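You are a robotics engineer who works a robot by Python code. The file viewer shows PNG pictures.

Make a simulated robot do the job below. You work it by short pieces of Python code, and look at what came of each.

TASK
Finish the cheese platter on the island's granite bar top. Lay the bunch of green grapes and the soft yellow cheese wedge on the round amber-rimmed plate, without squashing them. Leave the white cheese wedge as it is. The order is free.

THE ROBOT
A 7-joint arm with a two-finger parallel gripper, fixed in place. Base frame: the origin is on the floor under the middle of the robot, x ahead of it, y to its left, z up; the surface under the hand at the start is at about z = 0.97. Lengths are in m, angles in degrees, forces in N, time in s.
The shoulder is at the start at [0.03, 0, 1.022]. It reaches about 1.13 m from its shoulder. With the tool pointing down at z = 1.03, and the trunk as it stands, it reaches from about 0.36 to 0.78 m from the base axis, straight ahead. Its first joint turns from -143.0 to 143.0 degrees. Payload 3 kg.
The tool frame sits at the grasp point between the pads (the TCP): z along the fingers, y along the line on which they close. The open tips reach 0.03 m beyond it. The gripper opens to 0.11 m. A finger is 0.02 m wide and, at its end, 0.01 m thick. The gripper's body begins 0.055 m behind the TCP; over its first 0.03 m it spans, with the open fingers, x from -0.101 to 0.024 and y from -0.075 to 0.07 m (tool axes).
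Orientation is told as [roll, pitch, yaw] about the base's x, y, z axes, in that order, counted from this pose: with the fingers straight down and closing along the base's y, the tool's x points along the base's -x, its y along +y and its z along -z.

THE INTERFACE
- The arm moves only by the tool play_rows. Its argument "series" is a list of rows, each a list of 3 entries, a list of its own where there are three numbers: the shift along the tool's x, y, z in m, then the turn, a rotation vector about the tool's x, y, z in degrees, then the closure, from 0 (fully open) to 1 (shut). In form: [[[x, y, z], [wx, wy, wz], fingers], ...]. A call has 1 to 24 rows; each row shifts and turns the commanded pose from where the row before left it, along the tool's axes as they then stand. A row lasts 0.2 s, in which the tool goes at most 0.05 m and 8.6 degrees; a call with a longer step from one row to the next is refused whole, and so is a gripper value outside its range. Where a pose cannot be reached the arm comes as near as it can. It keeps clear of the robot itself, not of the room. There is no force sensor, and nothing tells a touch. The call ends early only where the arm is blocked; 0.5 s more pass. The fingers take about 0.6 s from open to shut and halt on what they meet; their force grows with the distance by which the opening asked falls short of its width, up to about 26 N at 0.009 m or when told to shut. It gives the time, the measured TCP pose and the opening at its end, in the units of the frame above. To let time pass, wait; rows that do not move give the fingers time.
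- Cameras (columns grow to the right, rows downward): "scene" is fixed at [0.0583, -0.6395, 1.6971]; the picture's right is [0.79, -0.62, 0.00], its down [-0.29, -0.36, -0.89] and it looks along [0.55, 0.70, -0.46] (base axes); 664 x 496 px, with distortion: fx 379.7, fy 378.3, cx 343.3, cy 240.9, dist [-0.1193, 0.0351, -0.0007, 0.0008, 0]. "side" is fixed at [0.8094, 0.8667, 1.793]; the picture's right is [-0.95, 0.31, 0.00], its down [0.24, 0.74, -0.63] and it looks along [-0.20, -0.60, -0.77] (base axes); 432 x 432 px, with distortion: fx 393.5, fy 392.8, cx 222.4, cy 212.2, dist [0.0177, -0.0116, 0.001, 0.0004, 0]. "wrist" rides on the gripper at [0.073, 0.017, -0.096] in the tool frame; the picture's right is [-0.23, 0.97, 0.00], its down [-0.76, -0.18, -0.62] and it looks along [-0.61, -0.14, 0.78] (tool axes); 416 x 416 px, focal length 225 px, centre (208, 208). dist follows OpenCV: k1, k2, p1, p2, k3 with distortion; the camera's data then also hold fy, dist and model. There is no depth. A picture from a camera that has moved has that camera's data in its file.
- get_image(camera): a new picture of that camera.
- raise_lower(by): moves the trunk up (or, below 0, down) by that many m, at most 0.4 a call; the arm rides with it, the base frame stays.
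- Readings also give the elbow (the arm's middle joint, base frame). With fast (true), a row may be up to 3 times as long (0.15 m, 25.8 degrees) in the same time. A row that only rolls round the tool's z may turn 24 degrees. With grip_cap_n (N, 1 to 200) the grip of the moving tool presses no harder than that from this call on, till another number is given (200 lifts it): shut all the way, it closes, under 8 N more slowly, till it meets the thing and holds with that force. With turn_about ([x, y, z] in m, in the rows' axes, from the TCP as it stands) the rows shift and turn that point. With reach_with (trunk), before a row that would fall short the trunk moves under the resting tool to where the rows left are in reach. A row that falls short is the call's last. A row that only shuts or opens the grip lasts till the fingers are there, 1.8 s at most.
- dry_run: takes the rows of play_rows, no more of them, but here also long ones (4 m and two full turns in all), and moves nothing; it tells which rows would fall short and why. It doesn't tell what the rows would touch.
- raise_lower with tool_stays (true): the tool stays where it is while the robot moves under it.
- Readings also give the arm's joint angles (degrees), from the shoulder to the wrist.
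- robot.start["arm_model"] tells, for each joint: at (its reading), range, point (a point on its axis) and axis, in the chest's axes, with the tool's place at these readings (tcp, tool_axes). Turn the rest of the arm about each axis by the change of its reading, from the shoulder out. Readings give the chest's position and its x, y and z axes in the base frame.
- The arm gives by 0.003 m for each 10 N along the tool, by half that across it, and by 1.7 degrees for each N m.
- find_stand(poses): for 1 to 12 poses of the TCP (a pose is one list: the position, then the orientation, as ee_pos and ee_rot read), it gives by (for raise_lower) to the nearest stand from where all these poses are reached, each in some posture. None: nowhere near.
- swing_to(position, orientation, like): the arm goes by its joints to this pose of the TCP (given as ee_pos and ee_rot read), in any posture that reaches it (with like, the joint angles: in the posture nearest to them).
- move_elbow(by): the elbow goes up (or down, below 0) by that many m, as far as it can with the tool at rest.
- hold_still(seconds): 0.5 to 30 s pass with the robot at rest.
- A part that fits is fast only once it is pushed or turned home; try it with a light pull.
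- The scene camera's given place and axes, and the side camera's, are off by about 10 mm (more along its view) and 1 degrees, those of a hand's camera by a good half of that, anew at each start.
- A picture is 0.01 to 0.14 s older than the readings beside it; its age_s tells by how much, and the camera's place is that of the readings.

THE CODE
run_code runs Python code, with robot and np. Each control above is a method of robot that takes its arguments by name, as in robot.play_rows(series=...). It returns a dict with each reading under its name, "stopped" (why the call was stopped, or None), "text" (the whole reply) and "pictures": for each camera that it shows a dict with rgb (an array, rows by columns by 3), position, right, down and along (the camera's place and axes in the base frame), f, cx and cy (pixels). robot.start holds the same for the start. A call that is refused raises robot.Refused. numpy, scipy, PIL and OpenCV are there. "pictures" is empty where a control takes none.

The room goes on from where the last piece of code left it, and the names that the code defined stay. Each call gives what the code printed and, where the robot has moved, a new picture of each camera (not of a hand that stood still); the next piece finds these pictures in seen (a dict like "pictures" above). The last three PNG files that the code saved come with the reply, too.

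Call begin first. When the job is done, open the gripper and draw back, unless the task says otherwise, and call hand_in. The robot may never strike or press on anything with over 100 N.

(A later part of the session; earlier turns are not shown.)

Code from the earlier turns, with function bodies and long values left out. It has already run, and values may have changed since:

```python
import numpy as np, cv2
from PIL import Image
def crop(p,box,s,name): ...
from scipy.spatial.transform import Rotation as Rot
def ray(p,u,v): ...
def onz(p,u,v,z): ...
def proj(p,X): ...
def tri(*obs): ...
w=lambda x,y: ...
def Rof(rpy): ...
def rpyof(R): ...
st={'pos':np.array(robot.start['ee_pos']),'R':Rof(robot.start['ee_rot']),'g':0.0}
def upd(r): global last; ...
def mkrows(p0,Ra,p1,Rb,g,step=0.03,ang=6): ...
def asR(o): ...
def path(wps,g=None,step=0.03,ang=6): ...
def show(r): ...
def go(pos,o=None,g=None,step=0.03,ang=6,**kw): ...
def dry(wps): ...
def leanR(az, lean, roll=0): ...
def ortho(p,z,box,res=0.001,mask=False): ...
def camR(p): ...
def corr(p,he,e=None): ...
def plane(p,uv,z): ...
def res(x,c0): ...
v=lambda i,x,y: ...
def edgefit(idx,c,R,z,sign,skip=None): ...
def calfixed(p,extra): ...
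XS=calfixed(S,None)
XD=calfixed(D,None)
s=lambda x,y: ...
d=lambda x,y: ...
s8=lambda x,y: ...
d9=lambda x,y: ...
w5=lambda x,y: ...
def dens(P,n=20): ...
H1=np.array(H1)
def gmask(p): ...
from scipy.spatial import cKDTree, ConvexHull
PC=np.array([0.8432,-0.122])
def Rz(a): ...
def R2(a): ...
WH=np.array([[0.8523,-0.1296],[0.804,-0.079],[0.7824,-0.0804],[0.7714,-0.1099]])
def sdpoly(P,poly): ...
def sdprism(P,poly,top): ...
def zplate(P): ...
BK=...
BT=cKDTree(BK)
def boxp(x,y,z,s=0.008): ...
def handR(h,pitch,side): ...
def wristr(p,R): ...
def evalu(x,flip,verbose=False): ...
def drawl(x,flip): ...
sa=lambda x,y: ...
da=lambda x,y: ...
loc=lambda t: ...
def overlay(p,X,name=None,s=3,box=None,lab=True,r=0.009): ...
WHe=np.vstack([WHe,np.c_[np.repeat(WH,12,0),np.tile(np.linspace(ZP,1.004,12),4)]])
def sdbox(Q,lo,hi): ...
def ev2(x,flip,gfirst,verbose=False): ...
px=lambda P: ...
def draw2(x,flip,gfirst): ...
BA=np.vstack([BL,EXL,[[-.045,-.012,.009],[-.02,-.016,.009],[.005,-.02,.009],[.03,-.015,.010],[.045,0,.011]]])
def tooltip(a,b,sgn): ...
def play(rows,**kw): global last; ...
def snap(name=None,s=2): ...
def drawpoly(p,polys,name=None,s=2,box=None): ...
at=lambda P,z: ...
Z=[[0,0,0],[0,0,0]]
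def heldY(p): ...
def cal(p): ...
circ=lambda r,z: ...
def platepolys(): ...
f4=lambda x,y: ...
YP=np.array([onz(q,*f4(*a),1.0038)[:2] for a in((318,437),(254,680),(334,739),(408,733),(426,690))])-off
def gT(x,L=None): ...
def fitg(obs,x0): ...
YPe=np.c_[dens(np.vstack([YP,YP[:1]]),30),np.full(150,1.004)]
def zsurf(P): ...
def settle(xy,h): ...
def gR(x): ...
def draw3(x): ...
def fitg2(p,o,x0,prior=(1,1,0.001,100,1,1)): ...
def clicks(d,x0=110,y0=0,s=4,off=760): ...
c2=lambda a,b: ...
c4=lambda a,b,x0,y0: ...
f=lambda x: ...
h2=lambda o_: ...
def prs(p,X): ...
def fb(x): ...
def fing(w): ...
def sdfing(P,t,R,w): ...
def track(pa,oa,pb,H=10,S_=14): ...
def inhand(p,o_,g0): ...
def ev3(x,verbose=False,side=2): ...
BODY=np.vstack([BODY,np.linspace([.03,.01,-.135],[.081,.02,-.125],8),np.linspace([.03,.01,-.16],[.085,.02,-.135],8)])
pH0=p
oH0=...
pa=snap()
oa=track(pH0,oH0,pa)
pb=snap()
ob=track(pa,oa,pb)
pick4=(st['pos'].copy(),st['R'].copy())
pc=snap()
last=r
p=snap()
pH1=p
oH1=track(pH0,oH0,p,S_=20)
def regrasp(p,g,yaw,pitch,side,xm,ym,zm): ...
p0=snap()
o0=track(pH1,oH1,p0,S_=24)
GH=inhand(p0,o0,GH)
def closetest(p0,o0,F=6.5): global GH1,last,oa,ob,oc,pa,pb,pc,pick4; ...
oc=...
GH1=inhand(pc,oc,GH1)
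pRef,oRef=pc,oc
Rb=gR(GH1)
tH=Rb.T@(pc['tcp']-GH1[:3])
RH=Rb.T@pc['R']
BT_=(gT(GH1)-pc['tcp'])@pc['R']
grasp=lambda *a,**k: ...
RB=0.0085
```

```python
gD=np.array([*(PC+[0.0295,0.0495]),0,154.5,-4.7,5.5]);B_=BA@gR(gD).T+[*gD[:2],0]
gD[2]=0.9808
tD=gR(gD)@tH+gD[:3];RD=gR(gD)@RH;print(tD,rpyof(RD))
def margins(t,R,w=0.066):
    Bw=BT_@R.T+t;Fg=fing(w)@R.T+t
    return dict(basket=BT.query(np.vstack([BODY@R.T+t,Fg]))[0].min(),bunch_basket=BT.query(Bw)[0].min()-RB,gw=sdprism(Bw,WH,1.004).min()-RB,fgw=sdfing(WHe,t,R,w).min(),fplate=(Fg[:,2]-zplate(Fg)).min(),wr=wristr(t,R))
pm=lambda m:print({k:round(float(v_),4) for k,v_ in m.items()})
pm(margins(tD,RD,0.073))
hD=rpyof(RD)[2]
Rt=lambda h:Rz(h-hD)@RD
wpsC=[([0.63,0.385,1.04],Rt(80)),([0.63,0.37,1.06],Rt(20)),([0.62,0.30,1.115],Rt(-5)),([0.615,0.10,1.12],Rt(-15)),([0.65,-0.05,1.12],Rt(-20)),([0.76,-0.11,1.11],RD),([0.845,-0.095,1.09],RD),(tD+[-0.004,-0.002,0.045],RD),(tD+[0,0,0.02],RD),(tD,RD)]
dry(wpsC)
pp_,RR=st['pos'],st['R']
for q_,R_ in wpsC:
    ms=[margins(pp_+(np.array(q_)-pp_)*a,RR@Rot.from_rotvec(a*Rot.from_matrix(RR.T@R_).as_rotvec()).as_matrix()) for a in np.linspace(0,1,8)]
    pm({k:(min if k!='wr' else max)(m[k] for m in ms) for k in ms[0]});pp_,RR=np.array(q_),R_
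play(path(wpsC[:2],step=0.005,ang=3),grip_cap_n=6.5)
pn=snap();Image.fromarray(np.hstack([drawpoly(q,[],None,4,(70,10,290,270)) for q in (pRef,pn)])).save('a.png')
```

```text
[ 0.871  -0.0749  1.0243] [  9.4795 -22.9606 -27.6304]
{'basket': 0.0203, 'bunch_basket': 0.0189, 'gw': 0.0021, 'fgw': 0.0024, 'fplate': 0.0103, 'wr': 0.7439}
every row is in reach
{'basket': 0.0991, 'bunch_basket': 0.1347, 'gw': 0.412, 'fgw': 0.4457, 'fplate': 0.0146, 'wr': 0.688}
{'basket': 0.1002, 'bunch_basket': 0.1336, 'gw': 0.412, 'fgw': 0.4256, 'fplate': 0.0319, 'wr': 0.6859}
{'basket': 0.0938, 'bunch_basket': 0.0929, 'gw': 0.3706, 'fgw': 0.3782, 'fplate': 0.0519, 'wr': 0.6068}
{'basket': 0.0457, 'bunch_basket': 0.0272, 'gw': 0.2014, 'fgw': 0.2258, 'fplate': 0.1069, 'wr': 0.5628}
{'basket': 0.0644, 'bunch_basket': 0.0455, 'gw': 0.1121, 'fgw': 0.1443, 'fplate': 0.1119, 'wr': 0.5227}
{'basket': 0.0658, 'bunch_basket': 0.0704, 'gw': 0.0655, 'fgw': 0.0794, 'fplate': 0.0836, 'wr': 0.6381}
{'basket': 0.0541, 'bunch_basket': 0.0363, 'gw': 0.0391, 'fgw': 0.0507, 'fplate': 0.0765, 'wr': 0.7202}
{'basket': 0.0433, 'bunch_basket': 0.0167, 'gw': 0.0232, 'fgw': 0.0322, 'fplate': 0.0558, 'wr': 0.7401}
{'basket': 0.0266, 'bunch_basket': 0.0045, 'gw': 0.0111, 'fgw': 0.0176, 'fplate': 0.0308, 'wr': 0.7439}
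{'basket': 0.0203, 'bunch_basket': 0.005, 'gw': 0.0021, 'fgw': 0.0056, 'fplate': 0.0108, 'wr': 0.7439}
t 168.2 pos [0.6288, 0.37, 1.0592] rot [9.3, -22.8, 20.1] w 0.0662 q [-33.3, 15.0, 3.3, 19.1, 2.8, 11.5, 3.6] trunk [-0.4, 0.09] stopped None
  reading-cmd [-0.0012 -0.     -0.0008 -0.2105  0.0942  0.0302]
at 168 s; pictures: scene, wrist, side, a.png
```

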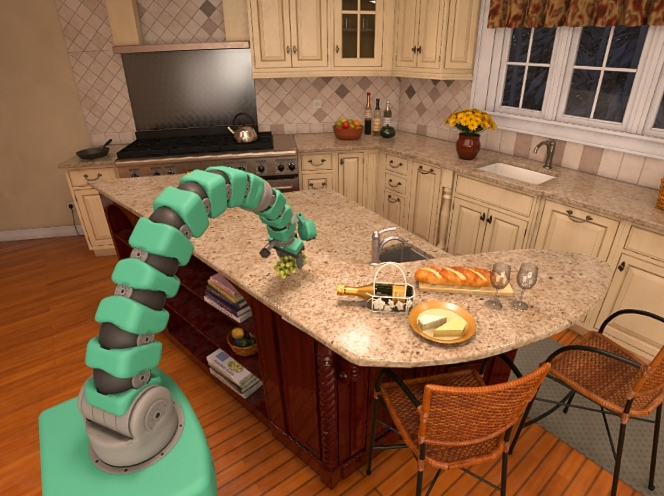

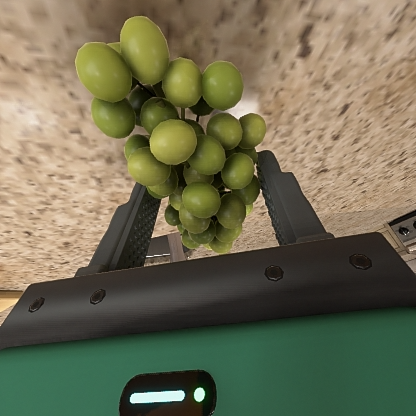

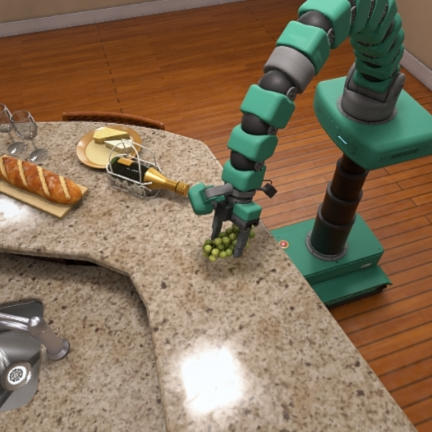

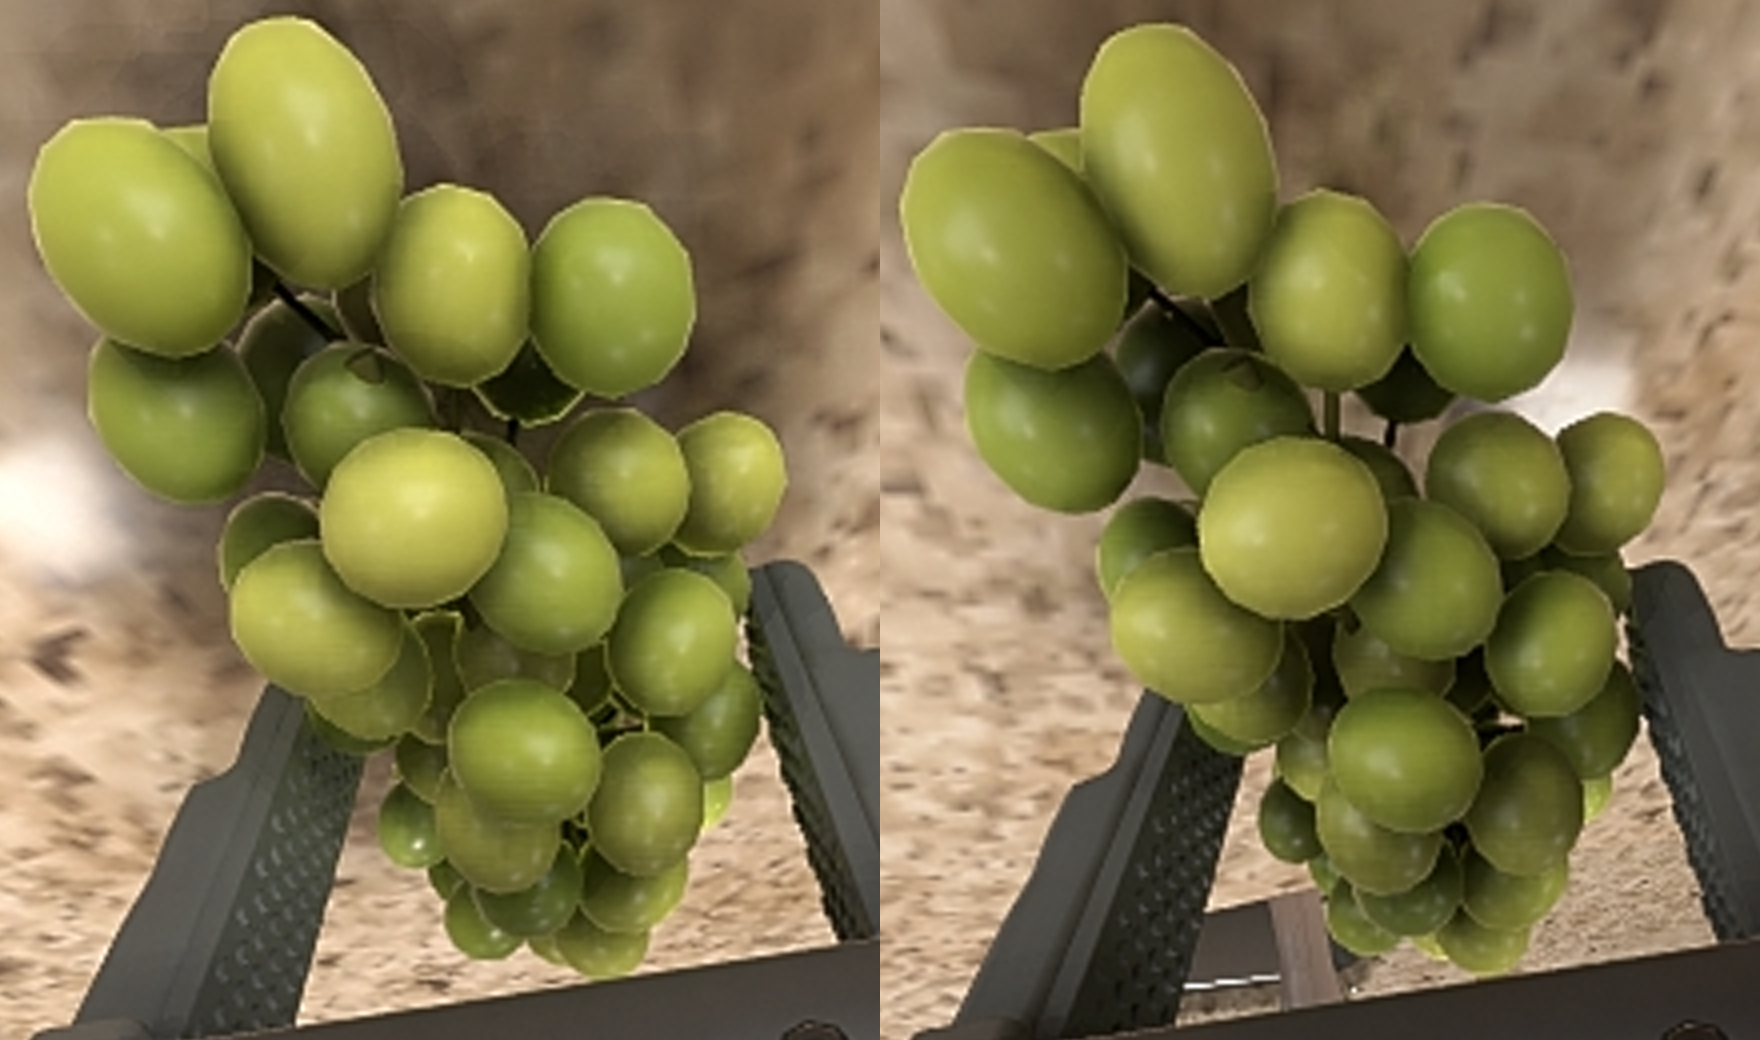

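```python
rim=dens([H1[0],H1[-1],[0.8298,-0.0196,1.03],[0.8612,0.0126,1.03]],25)
BK=np.vstack([BK]+[rim-[0,0,z] for z in np.arange(0.005,0.06,0.005)]);BT=cKDTree(BK)
def pose(x):
    g=np.array([*(PC+x[:2]),0,180+x[2],x[3],5.0]);B_=BA@gR(g*[1,1,1,1,1,1]-[0,0,0,0,0,2]).T+[*g[:2],0];g[2]=(zsurf(B_)-B_[:,2]).max()
    return gR(g)@tH+g[:3],gR(g)@RH
for x in ([.0295,.0495,-25.5,-4.7],[.033,.046,-26,-4.7],[.033,.046,-28,-5.5],[.035,.044,-27,-5.5],[.037,.043,-27,-6],[.036,.042,-25,-5.5],[.039,.040,-27,-6]):
    t,R=pose(np.array(x));Bw=BT_@R.T+t;m=margins(t,R,.073);m['rmax']=np.linalg.norm(Bw[:,:2]-PC,axis=1).max()+RB;m['fy']=sdfing(YPe,t,R,.073).min();m['z']=t[2];print(x,end=' ');pm(m)
wpsC[2]=([0.62,0.30,1.125],Rt(-5));wpsC[3]=([0.61,0.10,1.135],Rt(-15));wpsC[4]=([0.65,-0.05,1.13],Rt(-20))
play(path(wpsC[2:4],step=0.009,ang=2),grip_cap_n=6.5)
pn=snap();Image.fromarray(np.hstack([drawpoly(q,[],None,4,(70,10,290,270)) for q in (pRef,pn)])).save('a.png')
```

```text
[0.0295, 0.0495, -25.5, -4.7] {'basket': 0.0198, 'bunch_basket': 0.0046, 'gw': 0.0021, 'fgw': 0.0026, 'fplate': 0.0104, 'wr': 0.746, 'rmax': 0.1008, 'fy': 0.0233, 'z': 1.0245}
[0.033, 0.046, -26, -4.7] {'basket': 0.0177, 'bunch_basket': 0.009, 'gw': 0.0026, 'fgw': 0.0026, 'fplate': 0.0106, 'wr': 0.7498, 'rmax': 0.1026, 'fy': 0.0205, 'z': 1.0246}
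[0.033, 0.046, -28, -5.5] {'basket': 0.0157, 'bunch_basket': 0.0089, 'gw': 0.0037, 'fgw': 0.0017, 'fplate': 0.0102, 'wr': 0.7483, 'rmax': 0.1012, 'fy': 0.0202, 'z': 1.0248}
[0.035, 0.044, -27, -5.5] {'basket': 0.0173, 'bunch_basket': 0.0118, 'gw': 0.0031, 'fgw': 0.002, 'fplate': 0.0102, 'wr': 0.7506, 'rmax': 0.1031, 'fy': 0.0183, 'z': 1.0248}
[0.037, 0.043, -27, -6] {'basket': 0.0176, 'bunch_basket': 0.0139, 'gw': 0.0036, 'fgw': 0.0025, 'fplate': 0.0102, 'wr': 0.7518, 'rmax': 0.1047, 'fy': 0.0173, 'z': 1.0252}
[0.036, 0.042, -25, -5.5] {'basket': 0.0218, 'bunch_basket': 0.0145, 'gw': 0.0009, 'fgw': 0.002, 'fplate': 0.0105, 'wr': 0.7521, 'rmax': 0.1047, 'fy': 0.0167, 'z': 1.0251}
[0.039, 0.04, -27, -6] {'basket': 0.0184, 'bunch_basket': 0.0174, 'gw': 0.003, 'fgw': 0.0021, 'fplate': 0.0106, 'wr': 0.7541, 'rmax': 0.1059, 'fy': 0.0153, 'z': 1.0255}
t 176.1 pos [0.6089, 0.1014, 1.1339] rot [9.3, -23.2, -14.7] w 0.0662 q [-10.7, 7.5, 0.4, 25.8, -3.6, 9.8, 25.8] trunk [-0.4, 0.09] stopped None
  reading-cmd [-0.0011  0.0014 -0.0011 -0.221  -0.189   0.2296]
at 176 s; pictures: scene, wrist, side, a.png
```

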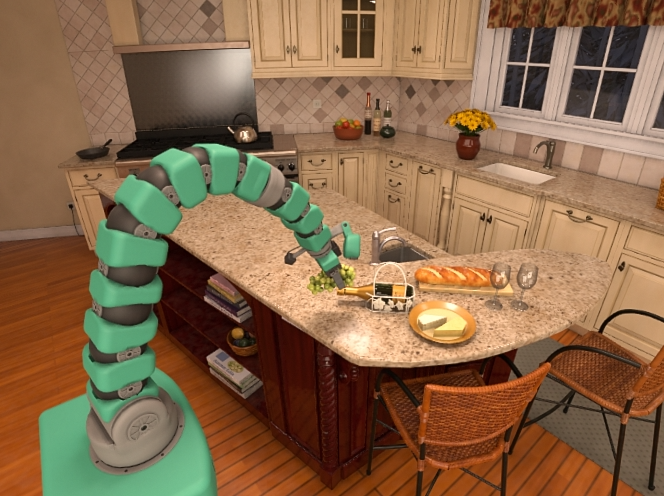

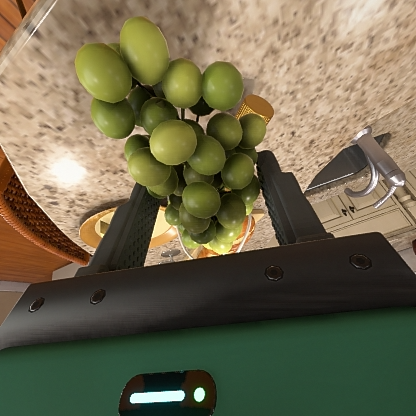

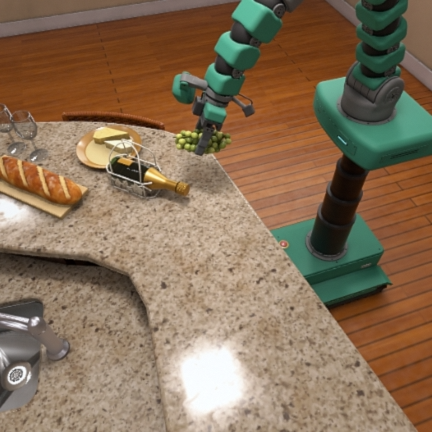

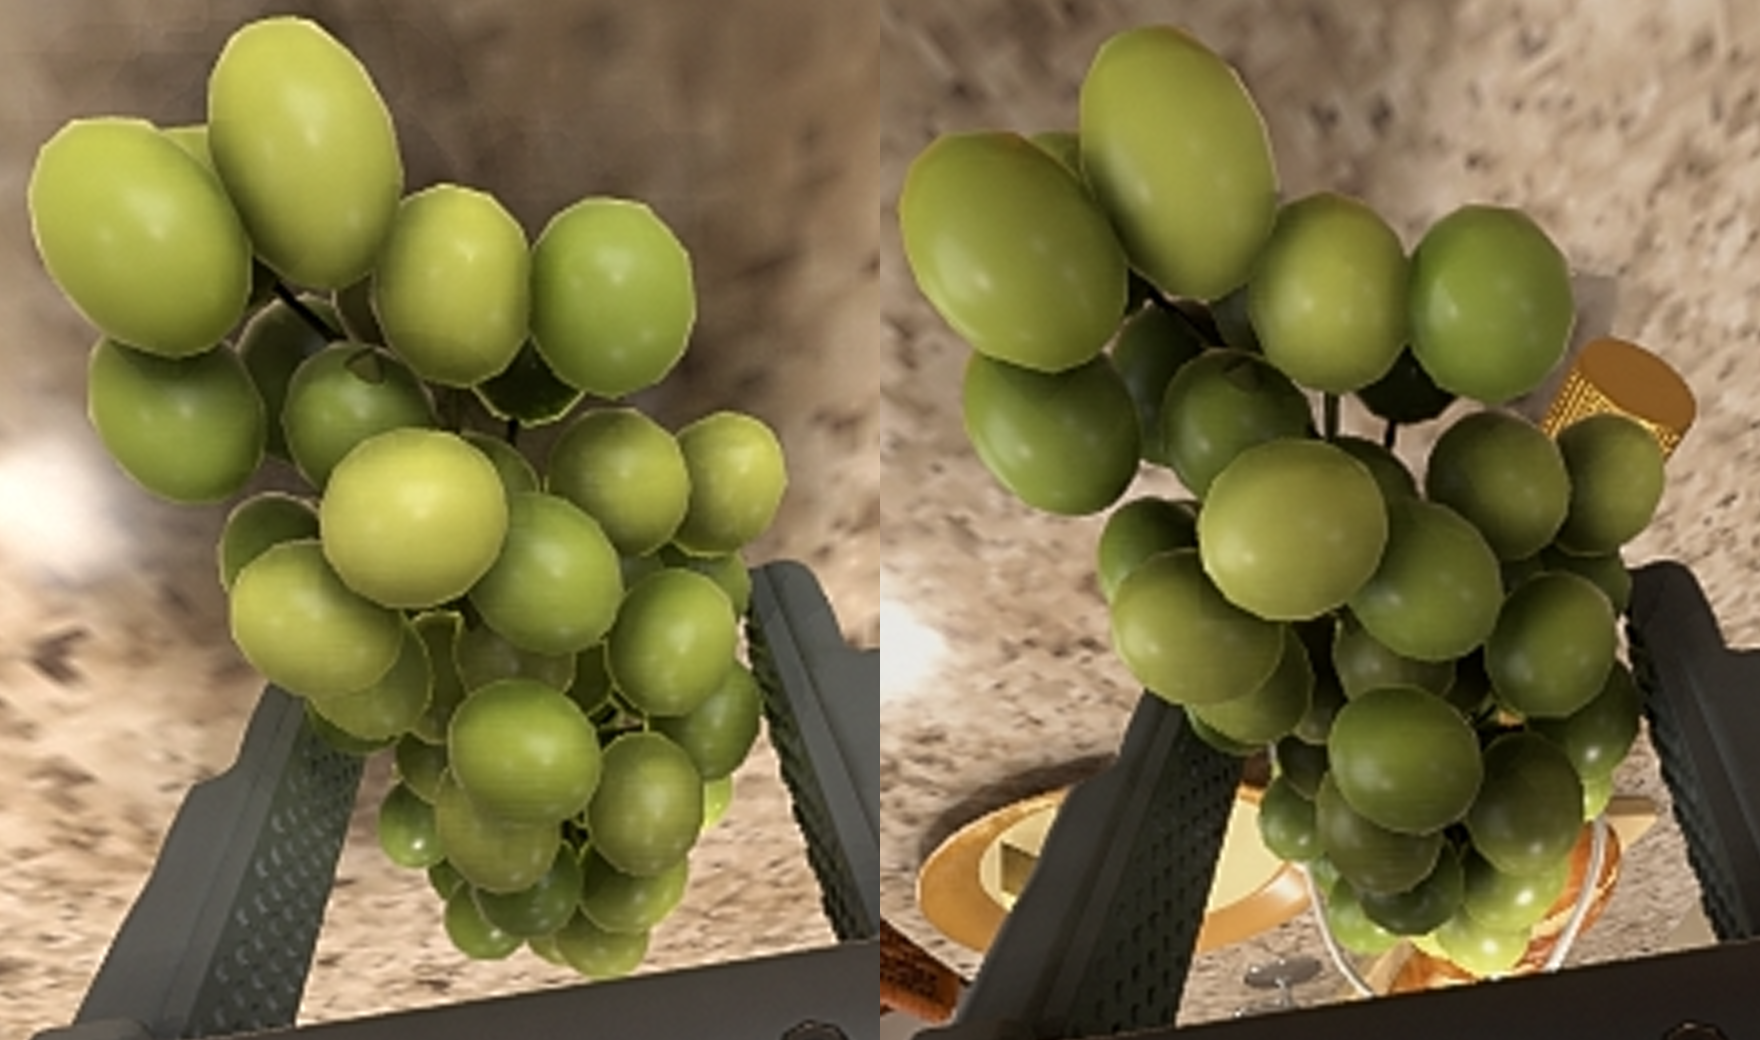

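```python
tD,RD=pose(np.array([.0325,.047,-26.3,-4.7]));print(tD,rpyof(RD));pm(margins(tD,RD,.073))
wps=[wpsC[4],([0.76,-0.11,1.115],RD),([0.845,-0.10,1.09],RD),(tD+[-0.003,-0.004,0.045],RD)]
dry(wps+[(tD,RD)])
play(path(wps[:2],step=0.009,ang=2),grip_cap_n=6.5)
assert last['grip_width']>0.0645
play(path(wps[2:],step=0.005,ang=2),grip_cap_n=6.5)
pn=snap();pD1=pn
drawpoly(cal(pn),platepolys()+[at(YP,1.0038),H1],'a.png',3,(0,0,416,270))
im=robot.get_image(camera='side')['pictures']['side'];crop(im,(60,70,180,200),7,'b.png')
im=robot.get_image(camera='scene')['pictures']['scene'];crop(im,(360,240,500,350),7,'c.png')
```

```text
[ 0.8743 -0.0776  1.0246] [  9.4594 -22.461  -28.4226]
{'basket': 0.017, 'bunch_basket': 0.0079, 'gw': 0.0031, 'fgw': 0.0028, 'fplate': 0.0106, 'wr': 0.7492}
every row is in reach
t 183.5 pos [0.7613, -0.1076, 1.1164] rot [9.3, -22.9, -28.1] w 0.0662 q [0.8, 15.7, 6.4, 14.8, -7.7, 16.2, 17.9] trunk [-0.4, 0.09] stopped None
  reading-cmd [ 0.0013  0.0024  0.0014 -0.3374 -0.317   0.2611]
t 190.1 pos [0.8717, -0.0823, 1.0719] rot [9.3, -22.9, -28.1] w 0.0662 q [-2.2, 25.4, 5.2, 1.9, -1.2, 23.9, 17.9] trunk [-0.4, 0.09] stopped None
  reading-cmd [ 0.0004 -0.0007  0.0023 -0.3374 -0.317   0.2611]
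at 190 s; pictures: scene, wrist, side, a.png, b.png, c.png
```

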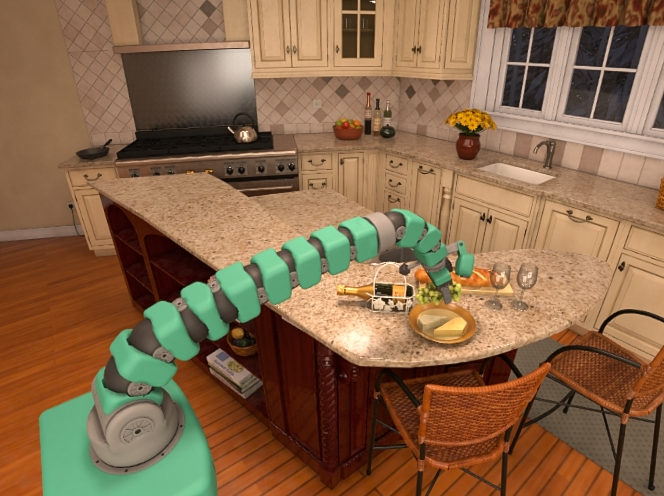

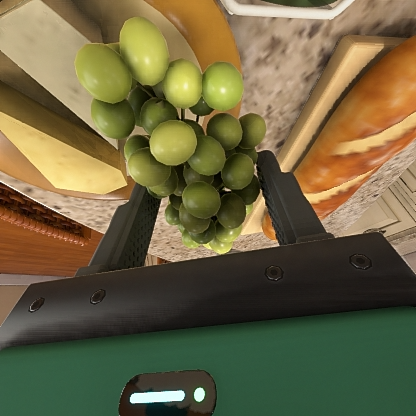

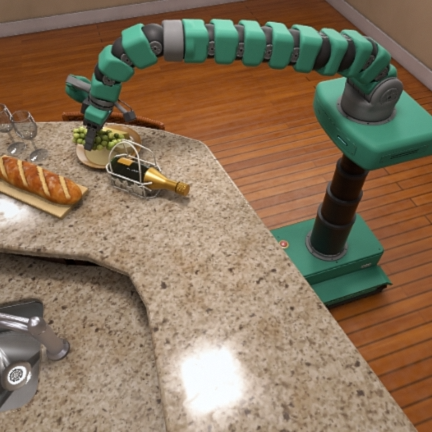

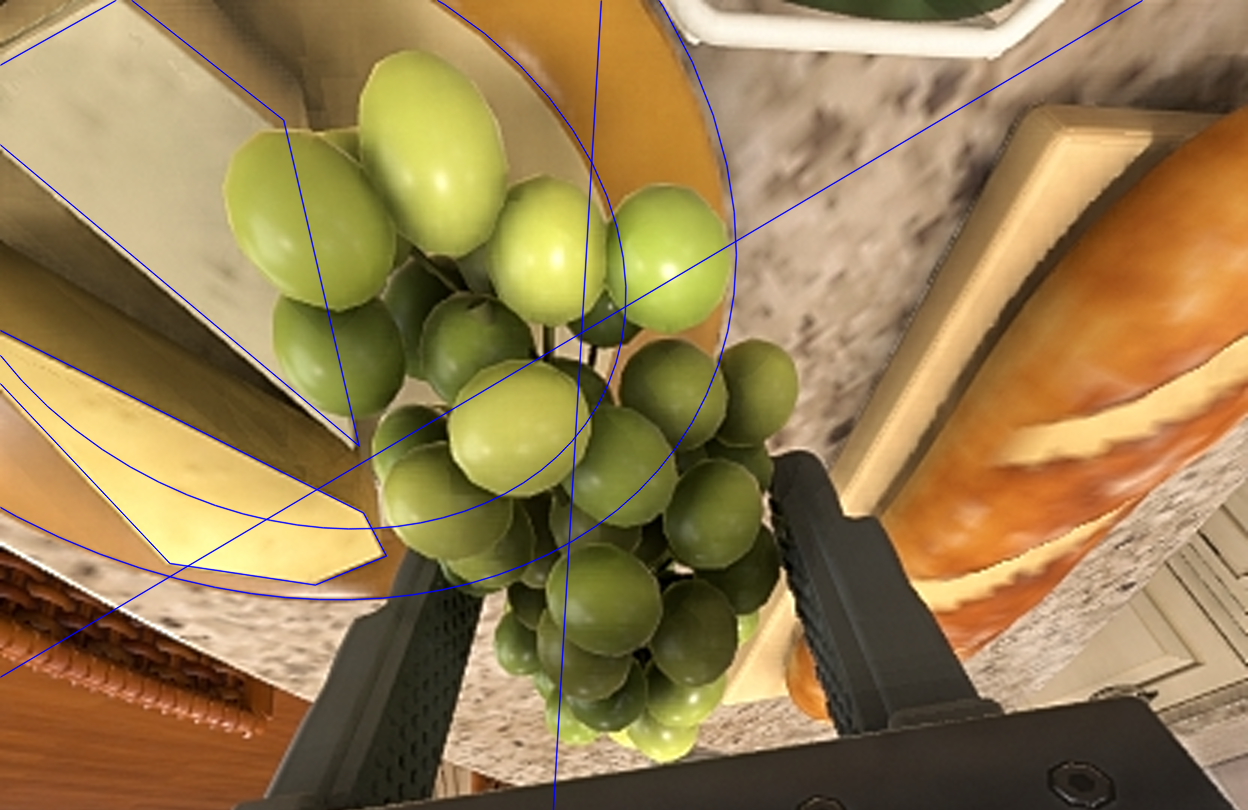

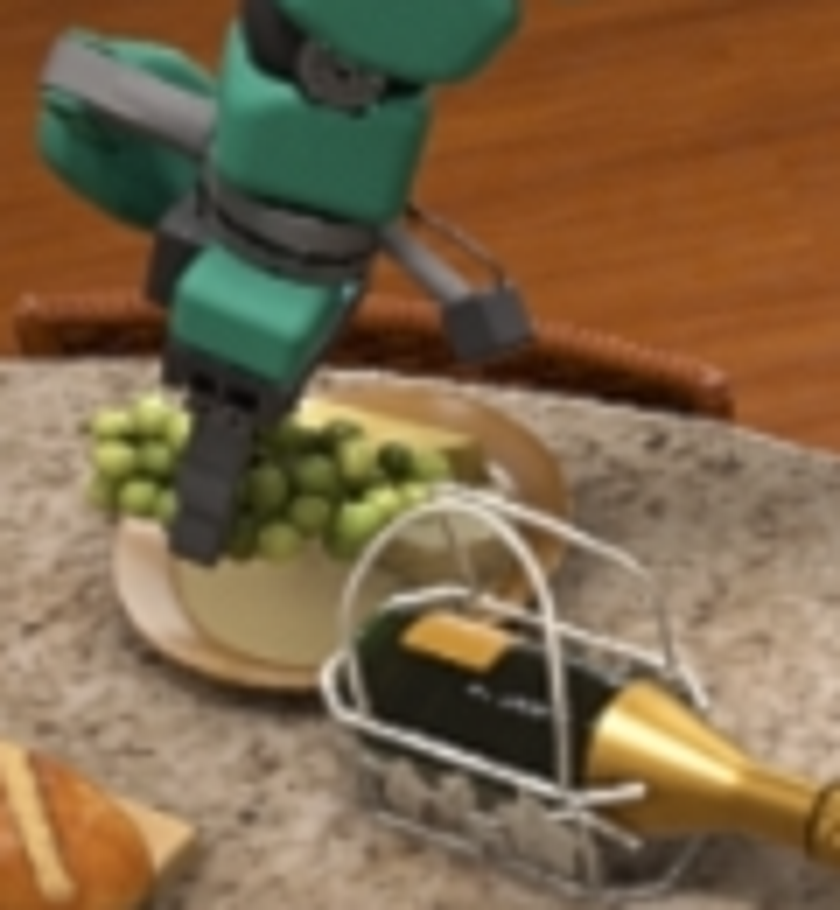

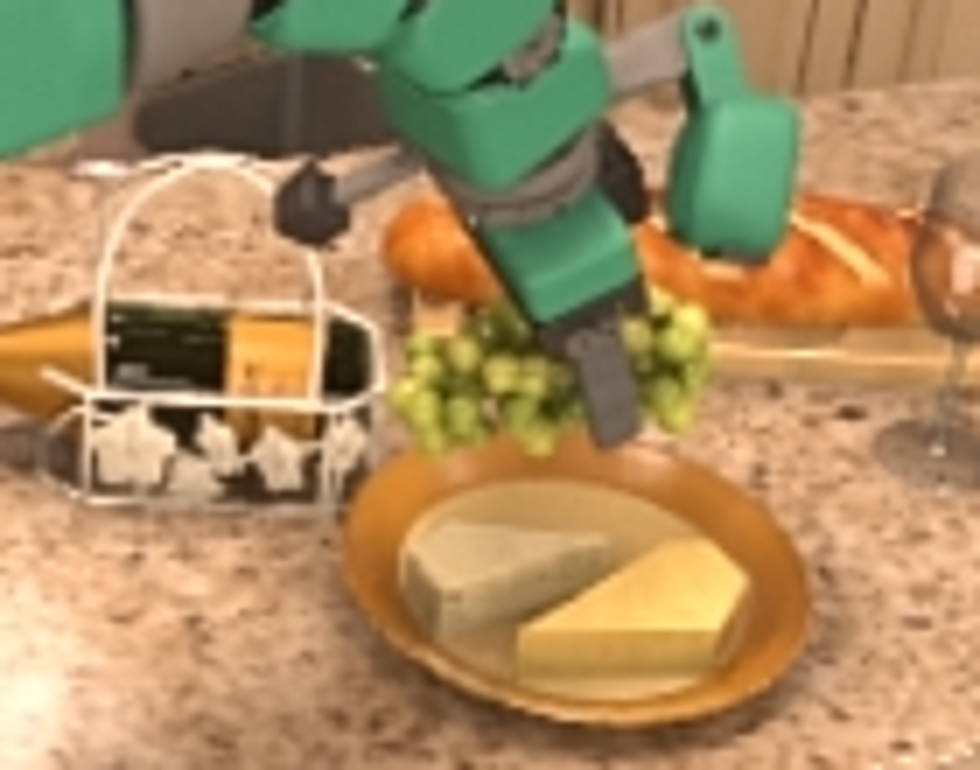

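```python
Sn,Dn=corr(seen['scene'],XS),corr(seen['side'],XD)
X,e=tri((Sn,360+312/7-.43,240+205/7-.43),(Dn,60+486/7-.43,70+323/7-.43));print(X,e,(X-pD1['tcp'])@pD1['R'])
Xf=X+(tD-st['pos']);print('camera centre to basket at the end',BT.query(Xf)[0])
X,e=tri((Sn,360+618/7-.43,240+438/7-.43),(Dn,60+195/7-.43,70+555/7-.43))
go(tD+[-0.001,-0.001,0.02],RD,step=0.003,grip_cap_n=6.5)
pn=snap();pD2=pn
drawpoly(cal(pn),platepolys()+[at(YP,1.0038)],'a.png',3,(0,0,416,270))
im=robot.get_image(camera='side')['pictures']['side'];crop(im,(65,95,165,190),9,'b.png')
im=robot.get_image(camera='scene')['pictures']['scene'];crop(im,(380,260,490,350),9,'c.png')
pm(margins(pn['tcp'],pn['R']))
```

```text
[ 0.7675 -0.0251  1.1494] [0.0001, 0.0001] [ 0.0793  0.0204 -0.1159]
camera centre to basket at the end 0.04018653494563636
t 192.3 pos [0.8743, -0.0778, 1.0461] rot [9.3, -22.9, -28.1] w 0.0662 q [-2.4, 25.8, 5.2, 2.3, -1.1, 22.8, 18.1] trunk [-0.4, 0.09] stopped None
  reading-cmd [ 0.001   0.0008  0.0015 -0.3374 -0.317   0.2611]
{'basket': 0.0253, 'bunch_basket': 0.0083, 'gw': 0.0122, 'fgw': 0.0184, 'fplate': 0.0326, 'wr': 0.7479}
at 192 s; pictures: scene, wrist, side, a.png, b.png, c.png
```

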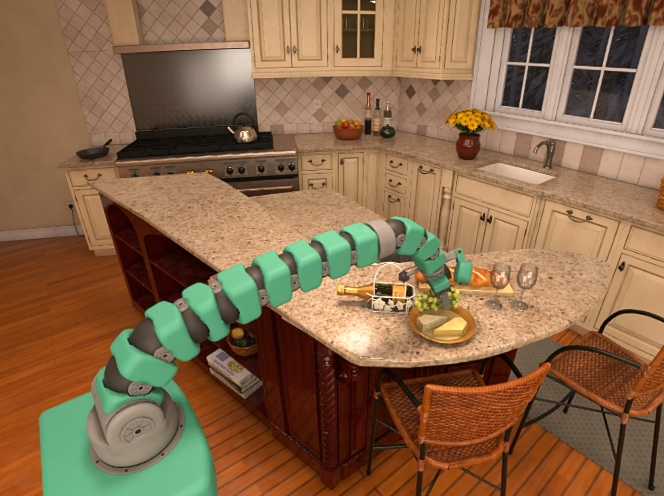

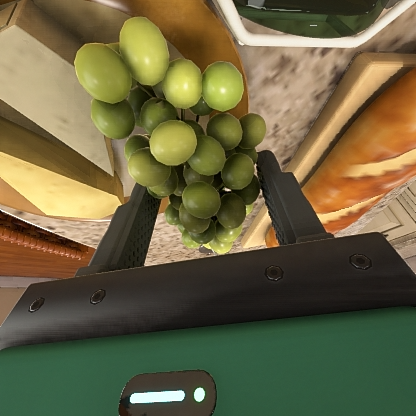

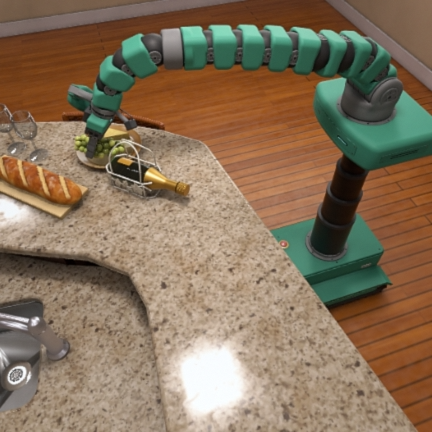

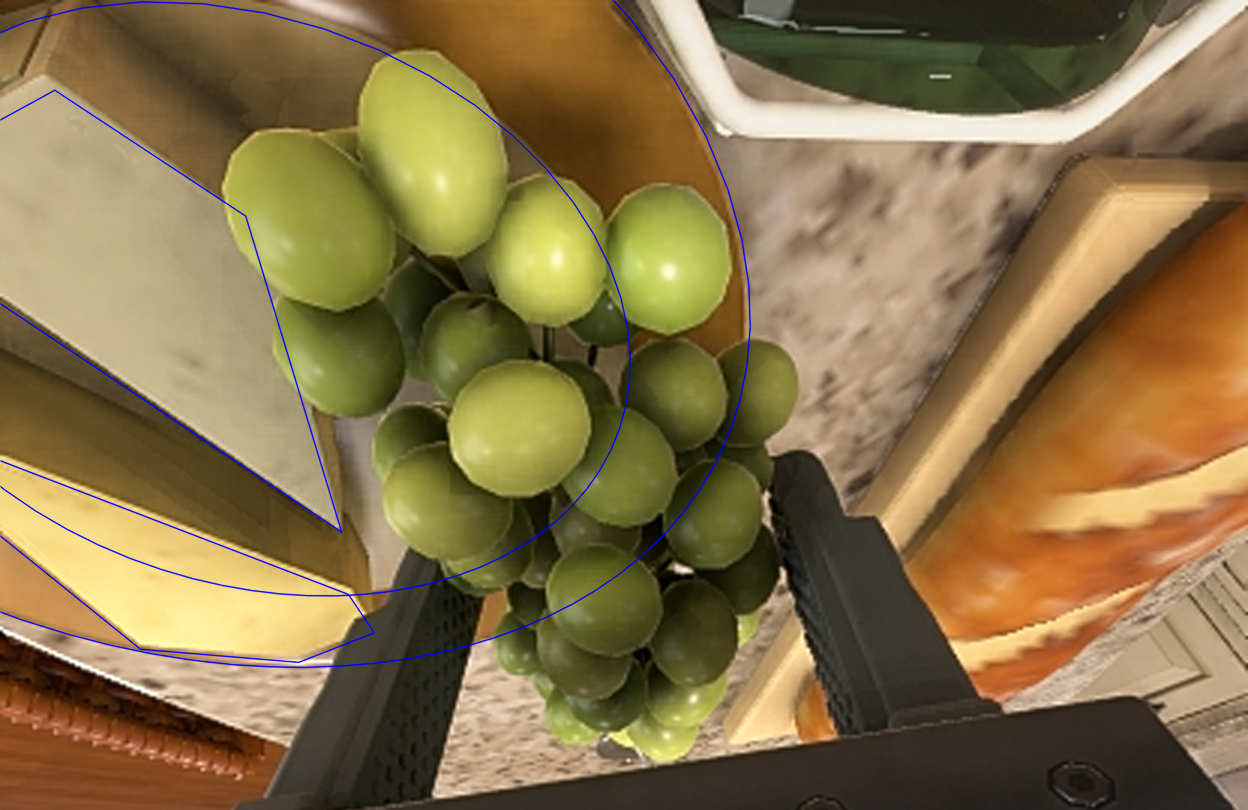

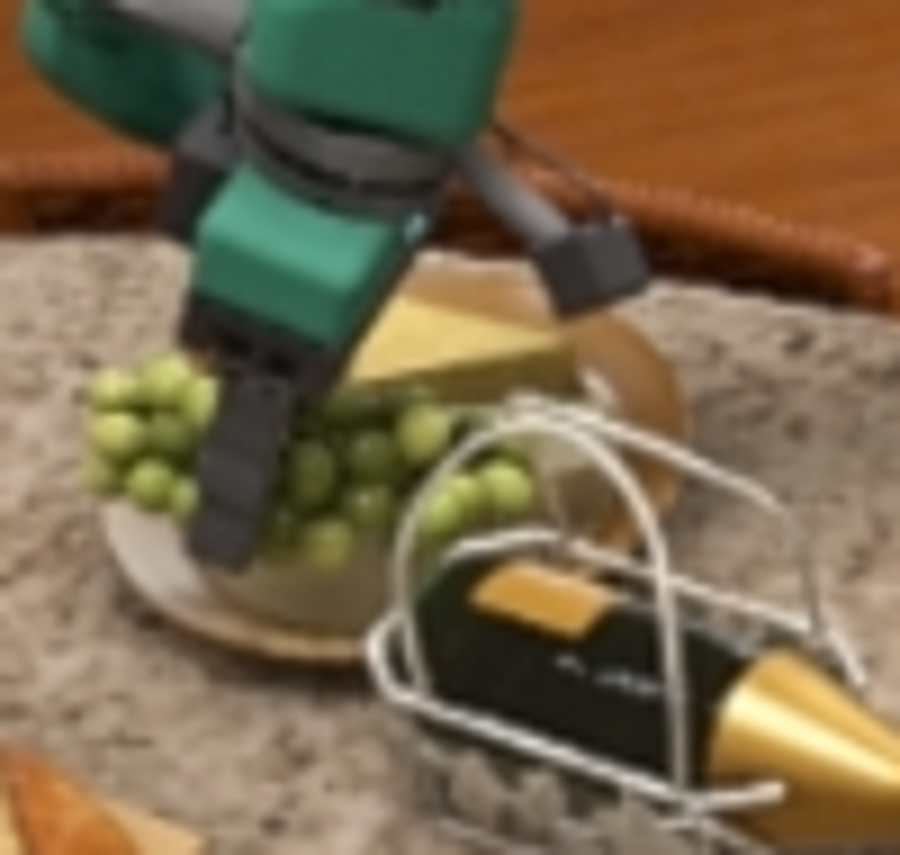

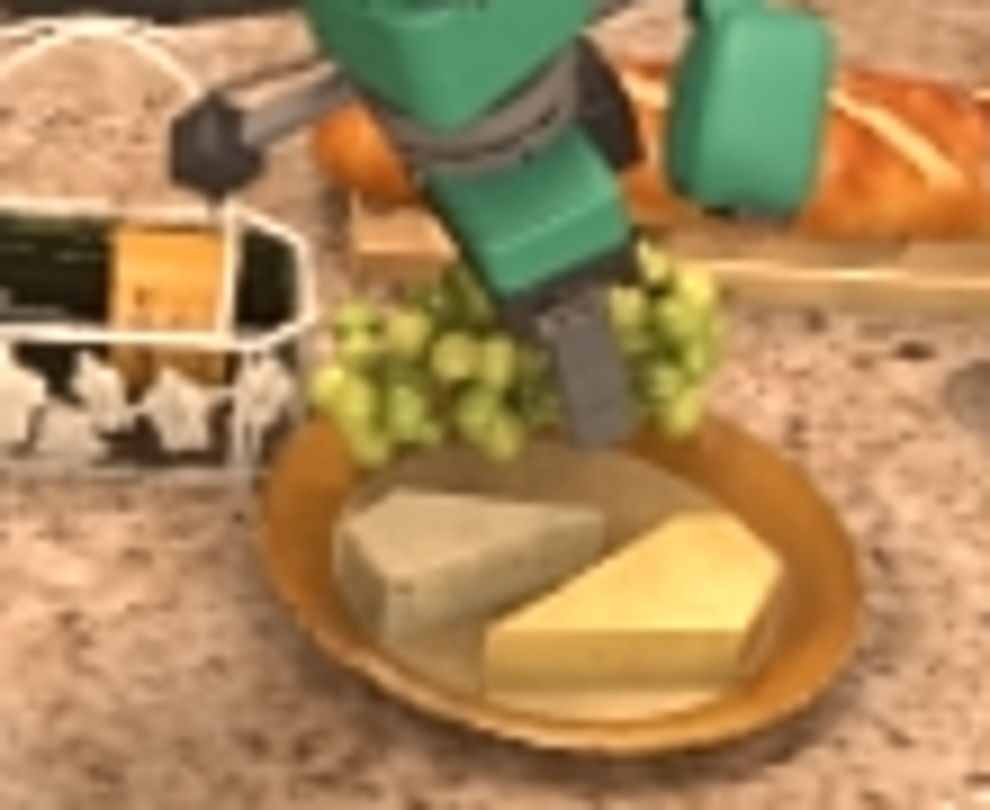

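```python
go(tD+[0,0,0.008],RD,step=0.003,grip_cap_n=6.5)
pD3=snap();oD3=track(pRef,oRef,pD3);print(len(oD3))
pm(margins(pD3['tcp'],pD3['R']))
base={k:np.array(v_) for k,v_ in oRef.items()}
for dz in (0.005,0.003,0.0015,0.0,-0.0015):
    go(tD+[0,0,dz],RD,step=0.002,grip_cap_n=6.5)
    pn=snap();o_=track(pD3,oRef,pn,S_=6);sh={k:np.array(o_[k])-base[k] for k in o_}
    m=np.array([np.linalg.norm(v_) for v_ in sh.values()]);print(dz,'shift px median',np.median(m).round(2),{k:sh[k].round(1).tolist() for k in(0,2,10,8,14) if k in sh})
    if np.median(m)>0.6: break
pD4=pn;pm(margins(pn['tcp'],pn['R']))
drawpoly(cal(pn),platepolys()+[at(YP,1.0038)],'a.png',3,(0,0,416,270))
im=robot.get_image(camera='side')['pictures']['side'];crop(im,(65,95,165,190),9,'b.png')
im=robot.get_image(camera='scene')['pictures']['scene'];crop(im,(380,260,490,350),9,'c.png')
```

```text
t 193.8 pos [0.8752, -0.078, 1.0343] rot [9.3, -22.7, -28.0] w 0.0662 q [-2.5, 26.0, 5.3, 2.6, -1.0, 22.3, 18.1] trunk [-0.4, 0.09] stopped None
  reading-cmd [ 0.0009 -0.0004  0.0017 -0.2427 -0.141   0.3614]
7
{'basket': 0.0195, 'bunch_basket': 0.0088, 'gw': 0.0064, 'fgw': 0.0131, 'fplate': 0.0208, 'wr': 0.7495}
t 194.4 pos [0.8751, -0.0775, 1.0312] rot [9.3, -22.8, -28.1] w 0.0662 q [-2.5, 26.0, 5.3, 2.7, -1.0, 22.1, 18.1] trunk [-0.4, 0.09] stopped None
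  reading-cmd [ 0.0008  0.0001  0.0016 -0.2901 -0.2289  0.2613]
0.005 shift px median 0.14 {0: [-0.2, 0.1], 2: [0.2, -0.0], 10: [-0.1, 0.0], 8: [0.2, 0.0], 14: [0.2, 0.2]}
t 195.1 pos [0.8753, -0.0779, 1.0302] rot [9.3, -22.8, -28.1] w 0.0662 q [-2.5, 26.0, 5.3, 2.8, -1.0, 22.0, 18.1] trunk [-0.4, 0.09] stopped None
  reading-cmd [ 0.001  -0.0003  0.0026 -0.2901 -0.2289  0.2613]
0.003 shift px median 0.1 {0: [-0.4, 0.4], 2: [-0.0, -0.1], 10: [-0.1, 0.1], 8: [0.0, -0.0], 14: [0.1, 0.1]}
t 195.6 pos [0.8747, -0.0774, 1.0288] rot [9.3, -22.8, -28.1] w 0.0662 q [-2.5, 26.1, 5.3, 2.8, -1.0, 22.0, 18.1] trunk [-0.4, 0.09] stopped None
  reading-cmd [ 0.0004  0.0002  0.0027 -0.2901 -0.2289  0.2613]
0.0015 shift px median 0.15 {0: [-0.4, 0.3], 2: [-0.1, 0.0], 10: [-0.2, 0.1], 8: [-0.1, -0.0], 14: [0.2, 0.1]}
t 196.3 pos [0.8751, -0.0775, 1.0275] rot [9.3, -22.8, -28.1] w 0.0662 q [-2.5, 26.1, 5.3, 2.7, -0.9, 22.0, 18.0] trunk [-0.4, 0.09] stopped None
  reading-cmd [ 0.0008  0.0001  0.0029 -0.2901 -0.2289  0.2613]
0.0 shift px median 0.12 {0: [-0.6, -0.3], 2: [-0.2, 0.2], 10: [-0.1, 0.1], 8: [0.1, 0.0], 14: [0.1, 0.1]}
t 196.8 pos [0.8753, -0.0781, 1.0255] rot [9.3, -22.8, -28.1] w 0.0662 q [-2.5, 26.1, 5.3, 2.8, -0.9, 21.9, 18.0] trunk [-0.4, 0.09] stopped None
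  reading-cmd [ 0.001  -0.0005  0.0024 -0.2901 -0.2289  0.2613]
-0.0015 shift px median 0.23 {0: [-0.7, -0.2], 2: [-0.2, 0.5], 10: [-0.2, 0.1], 8: [0.1, 0.1], 14: [0.1, 0.3]}
{'basket': 0.017, 'bunch_basket': 0.009, 'gw': 0.0033, 'fgw': 0.0068, 'fplate': 0.012, 'wr': 0.7493}
at 197 s; pictures: scene, wrist, side, a.png, b.png, c.png
```

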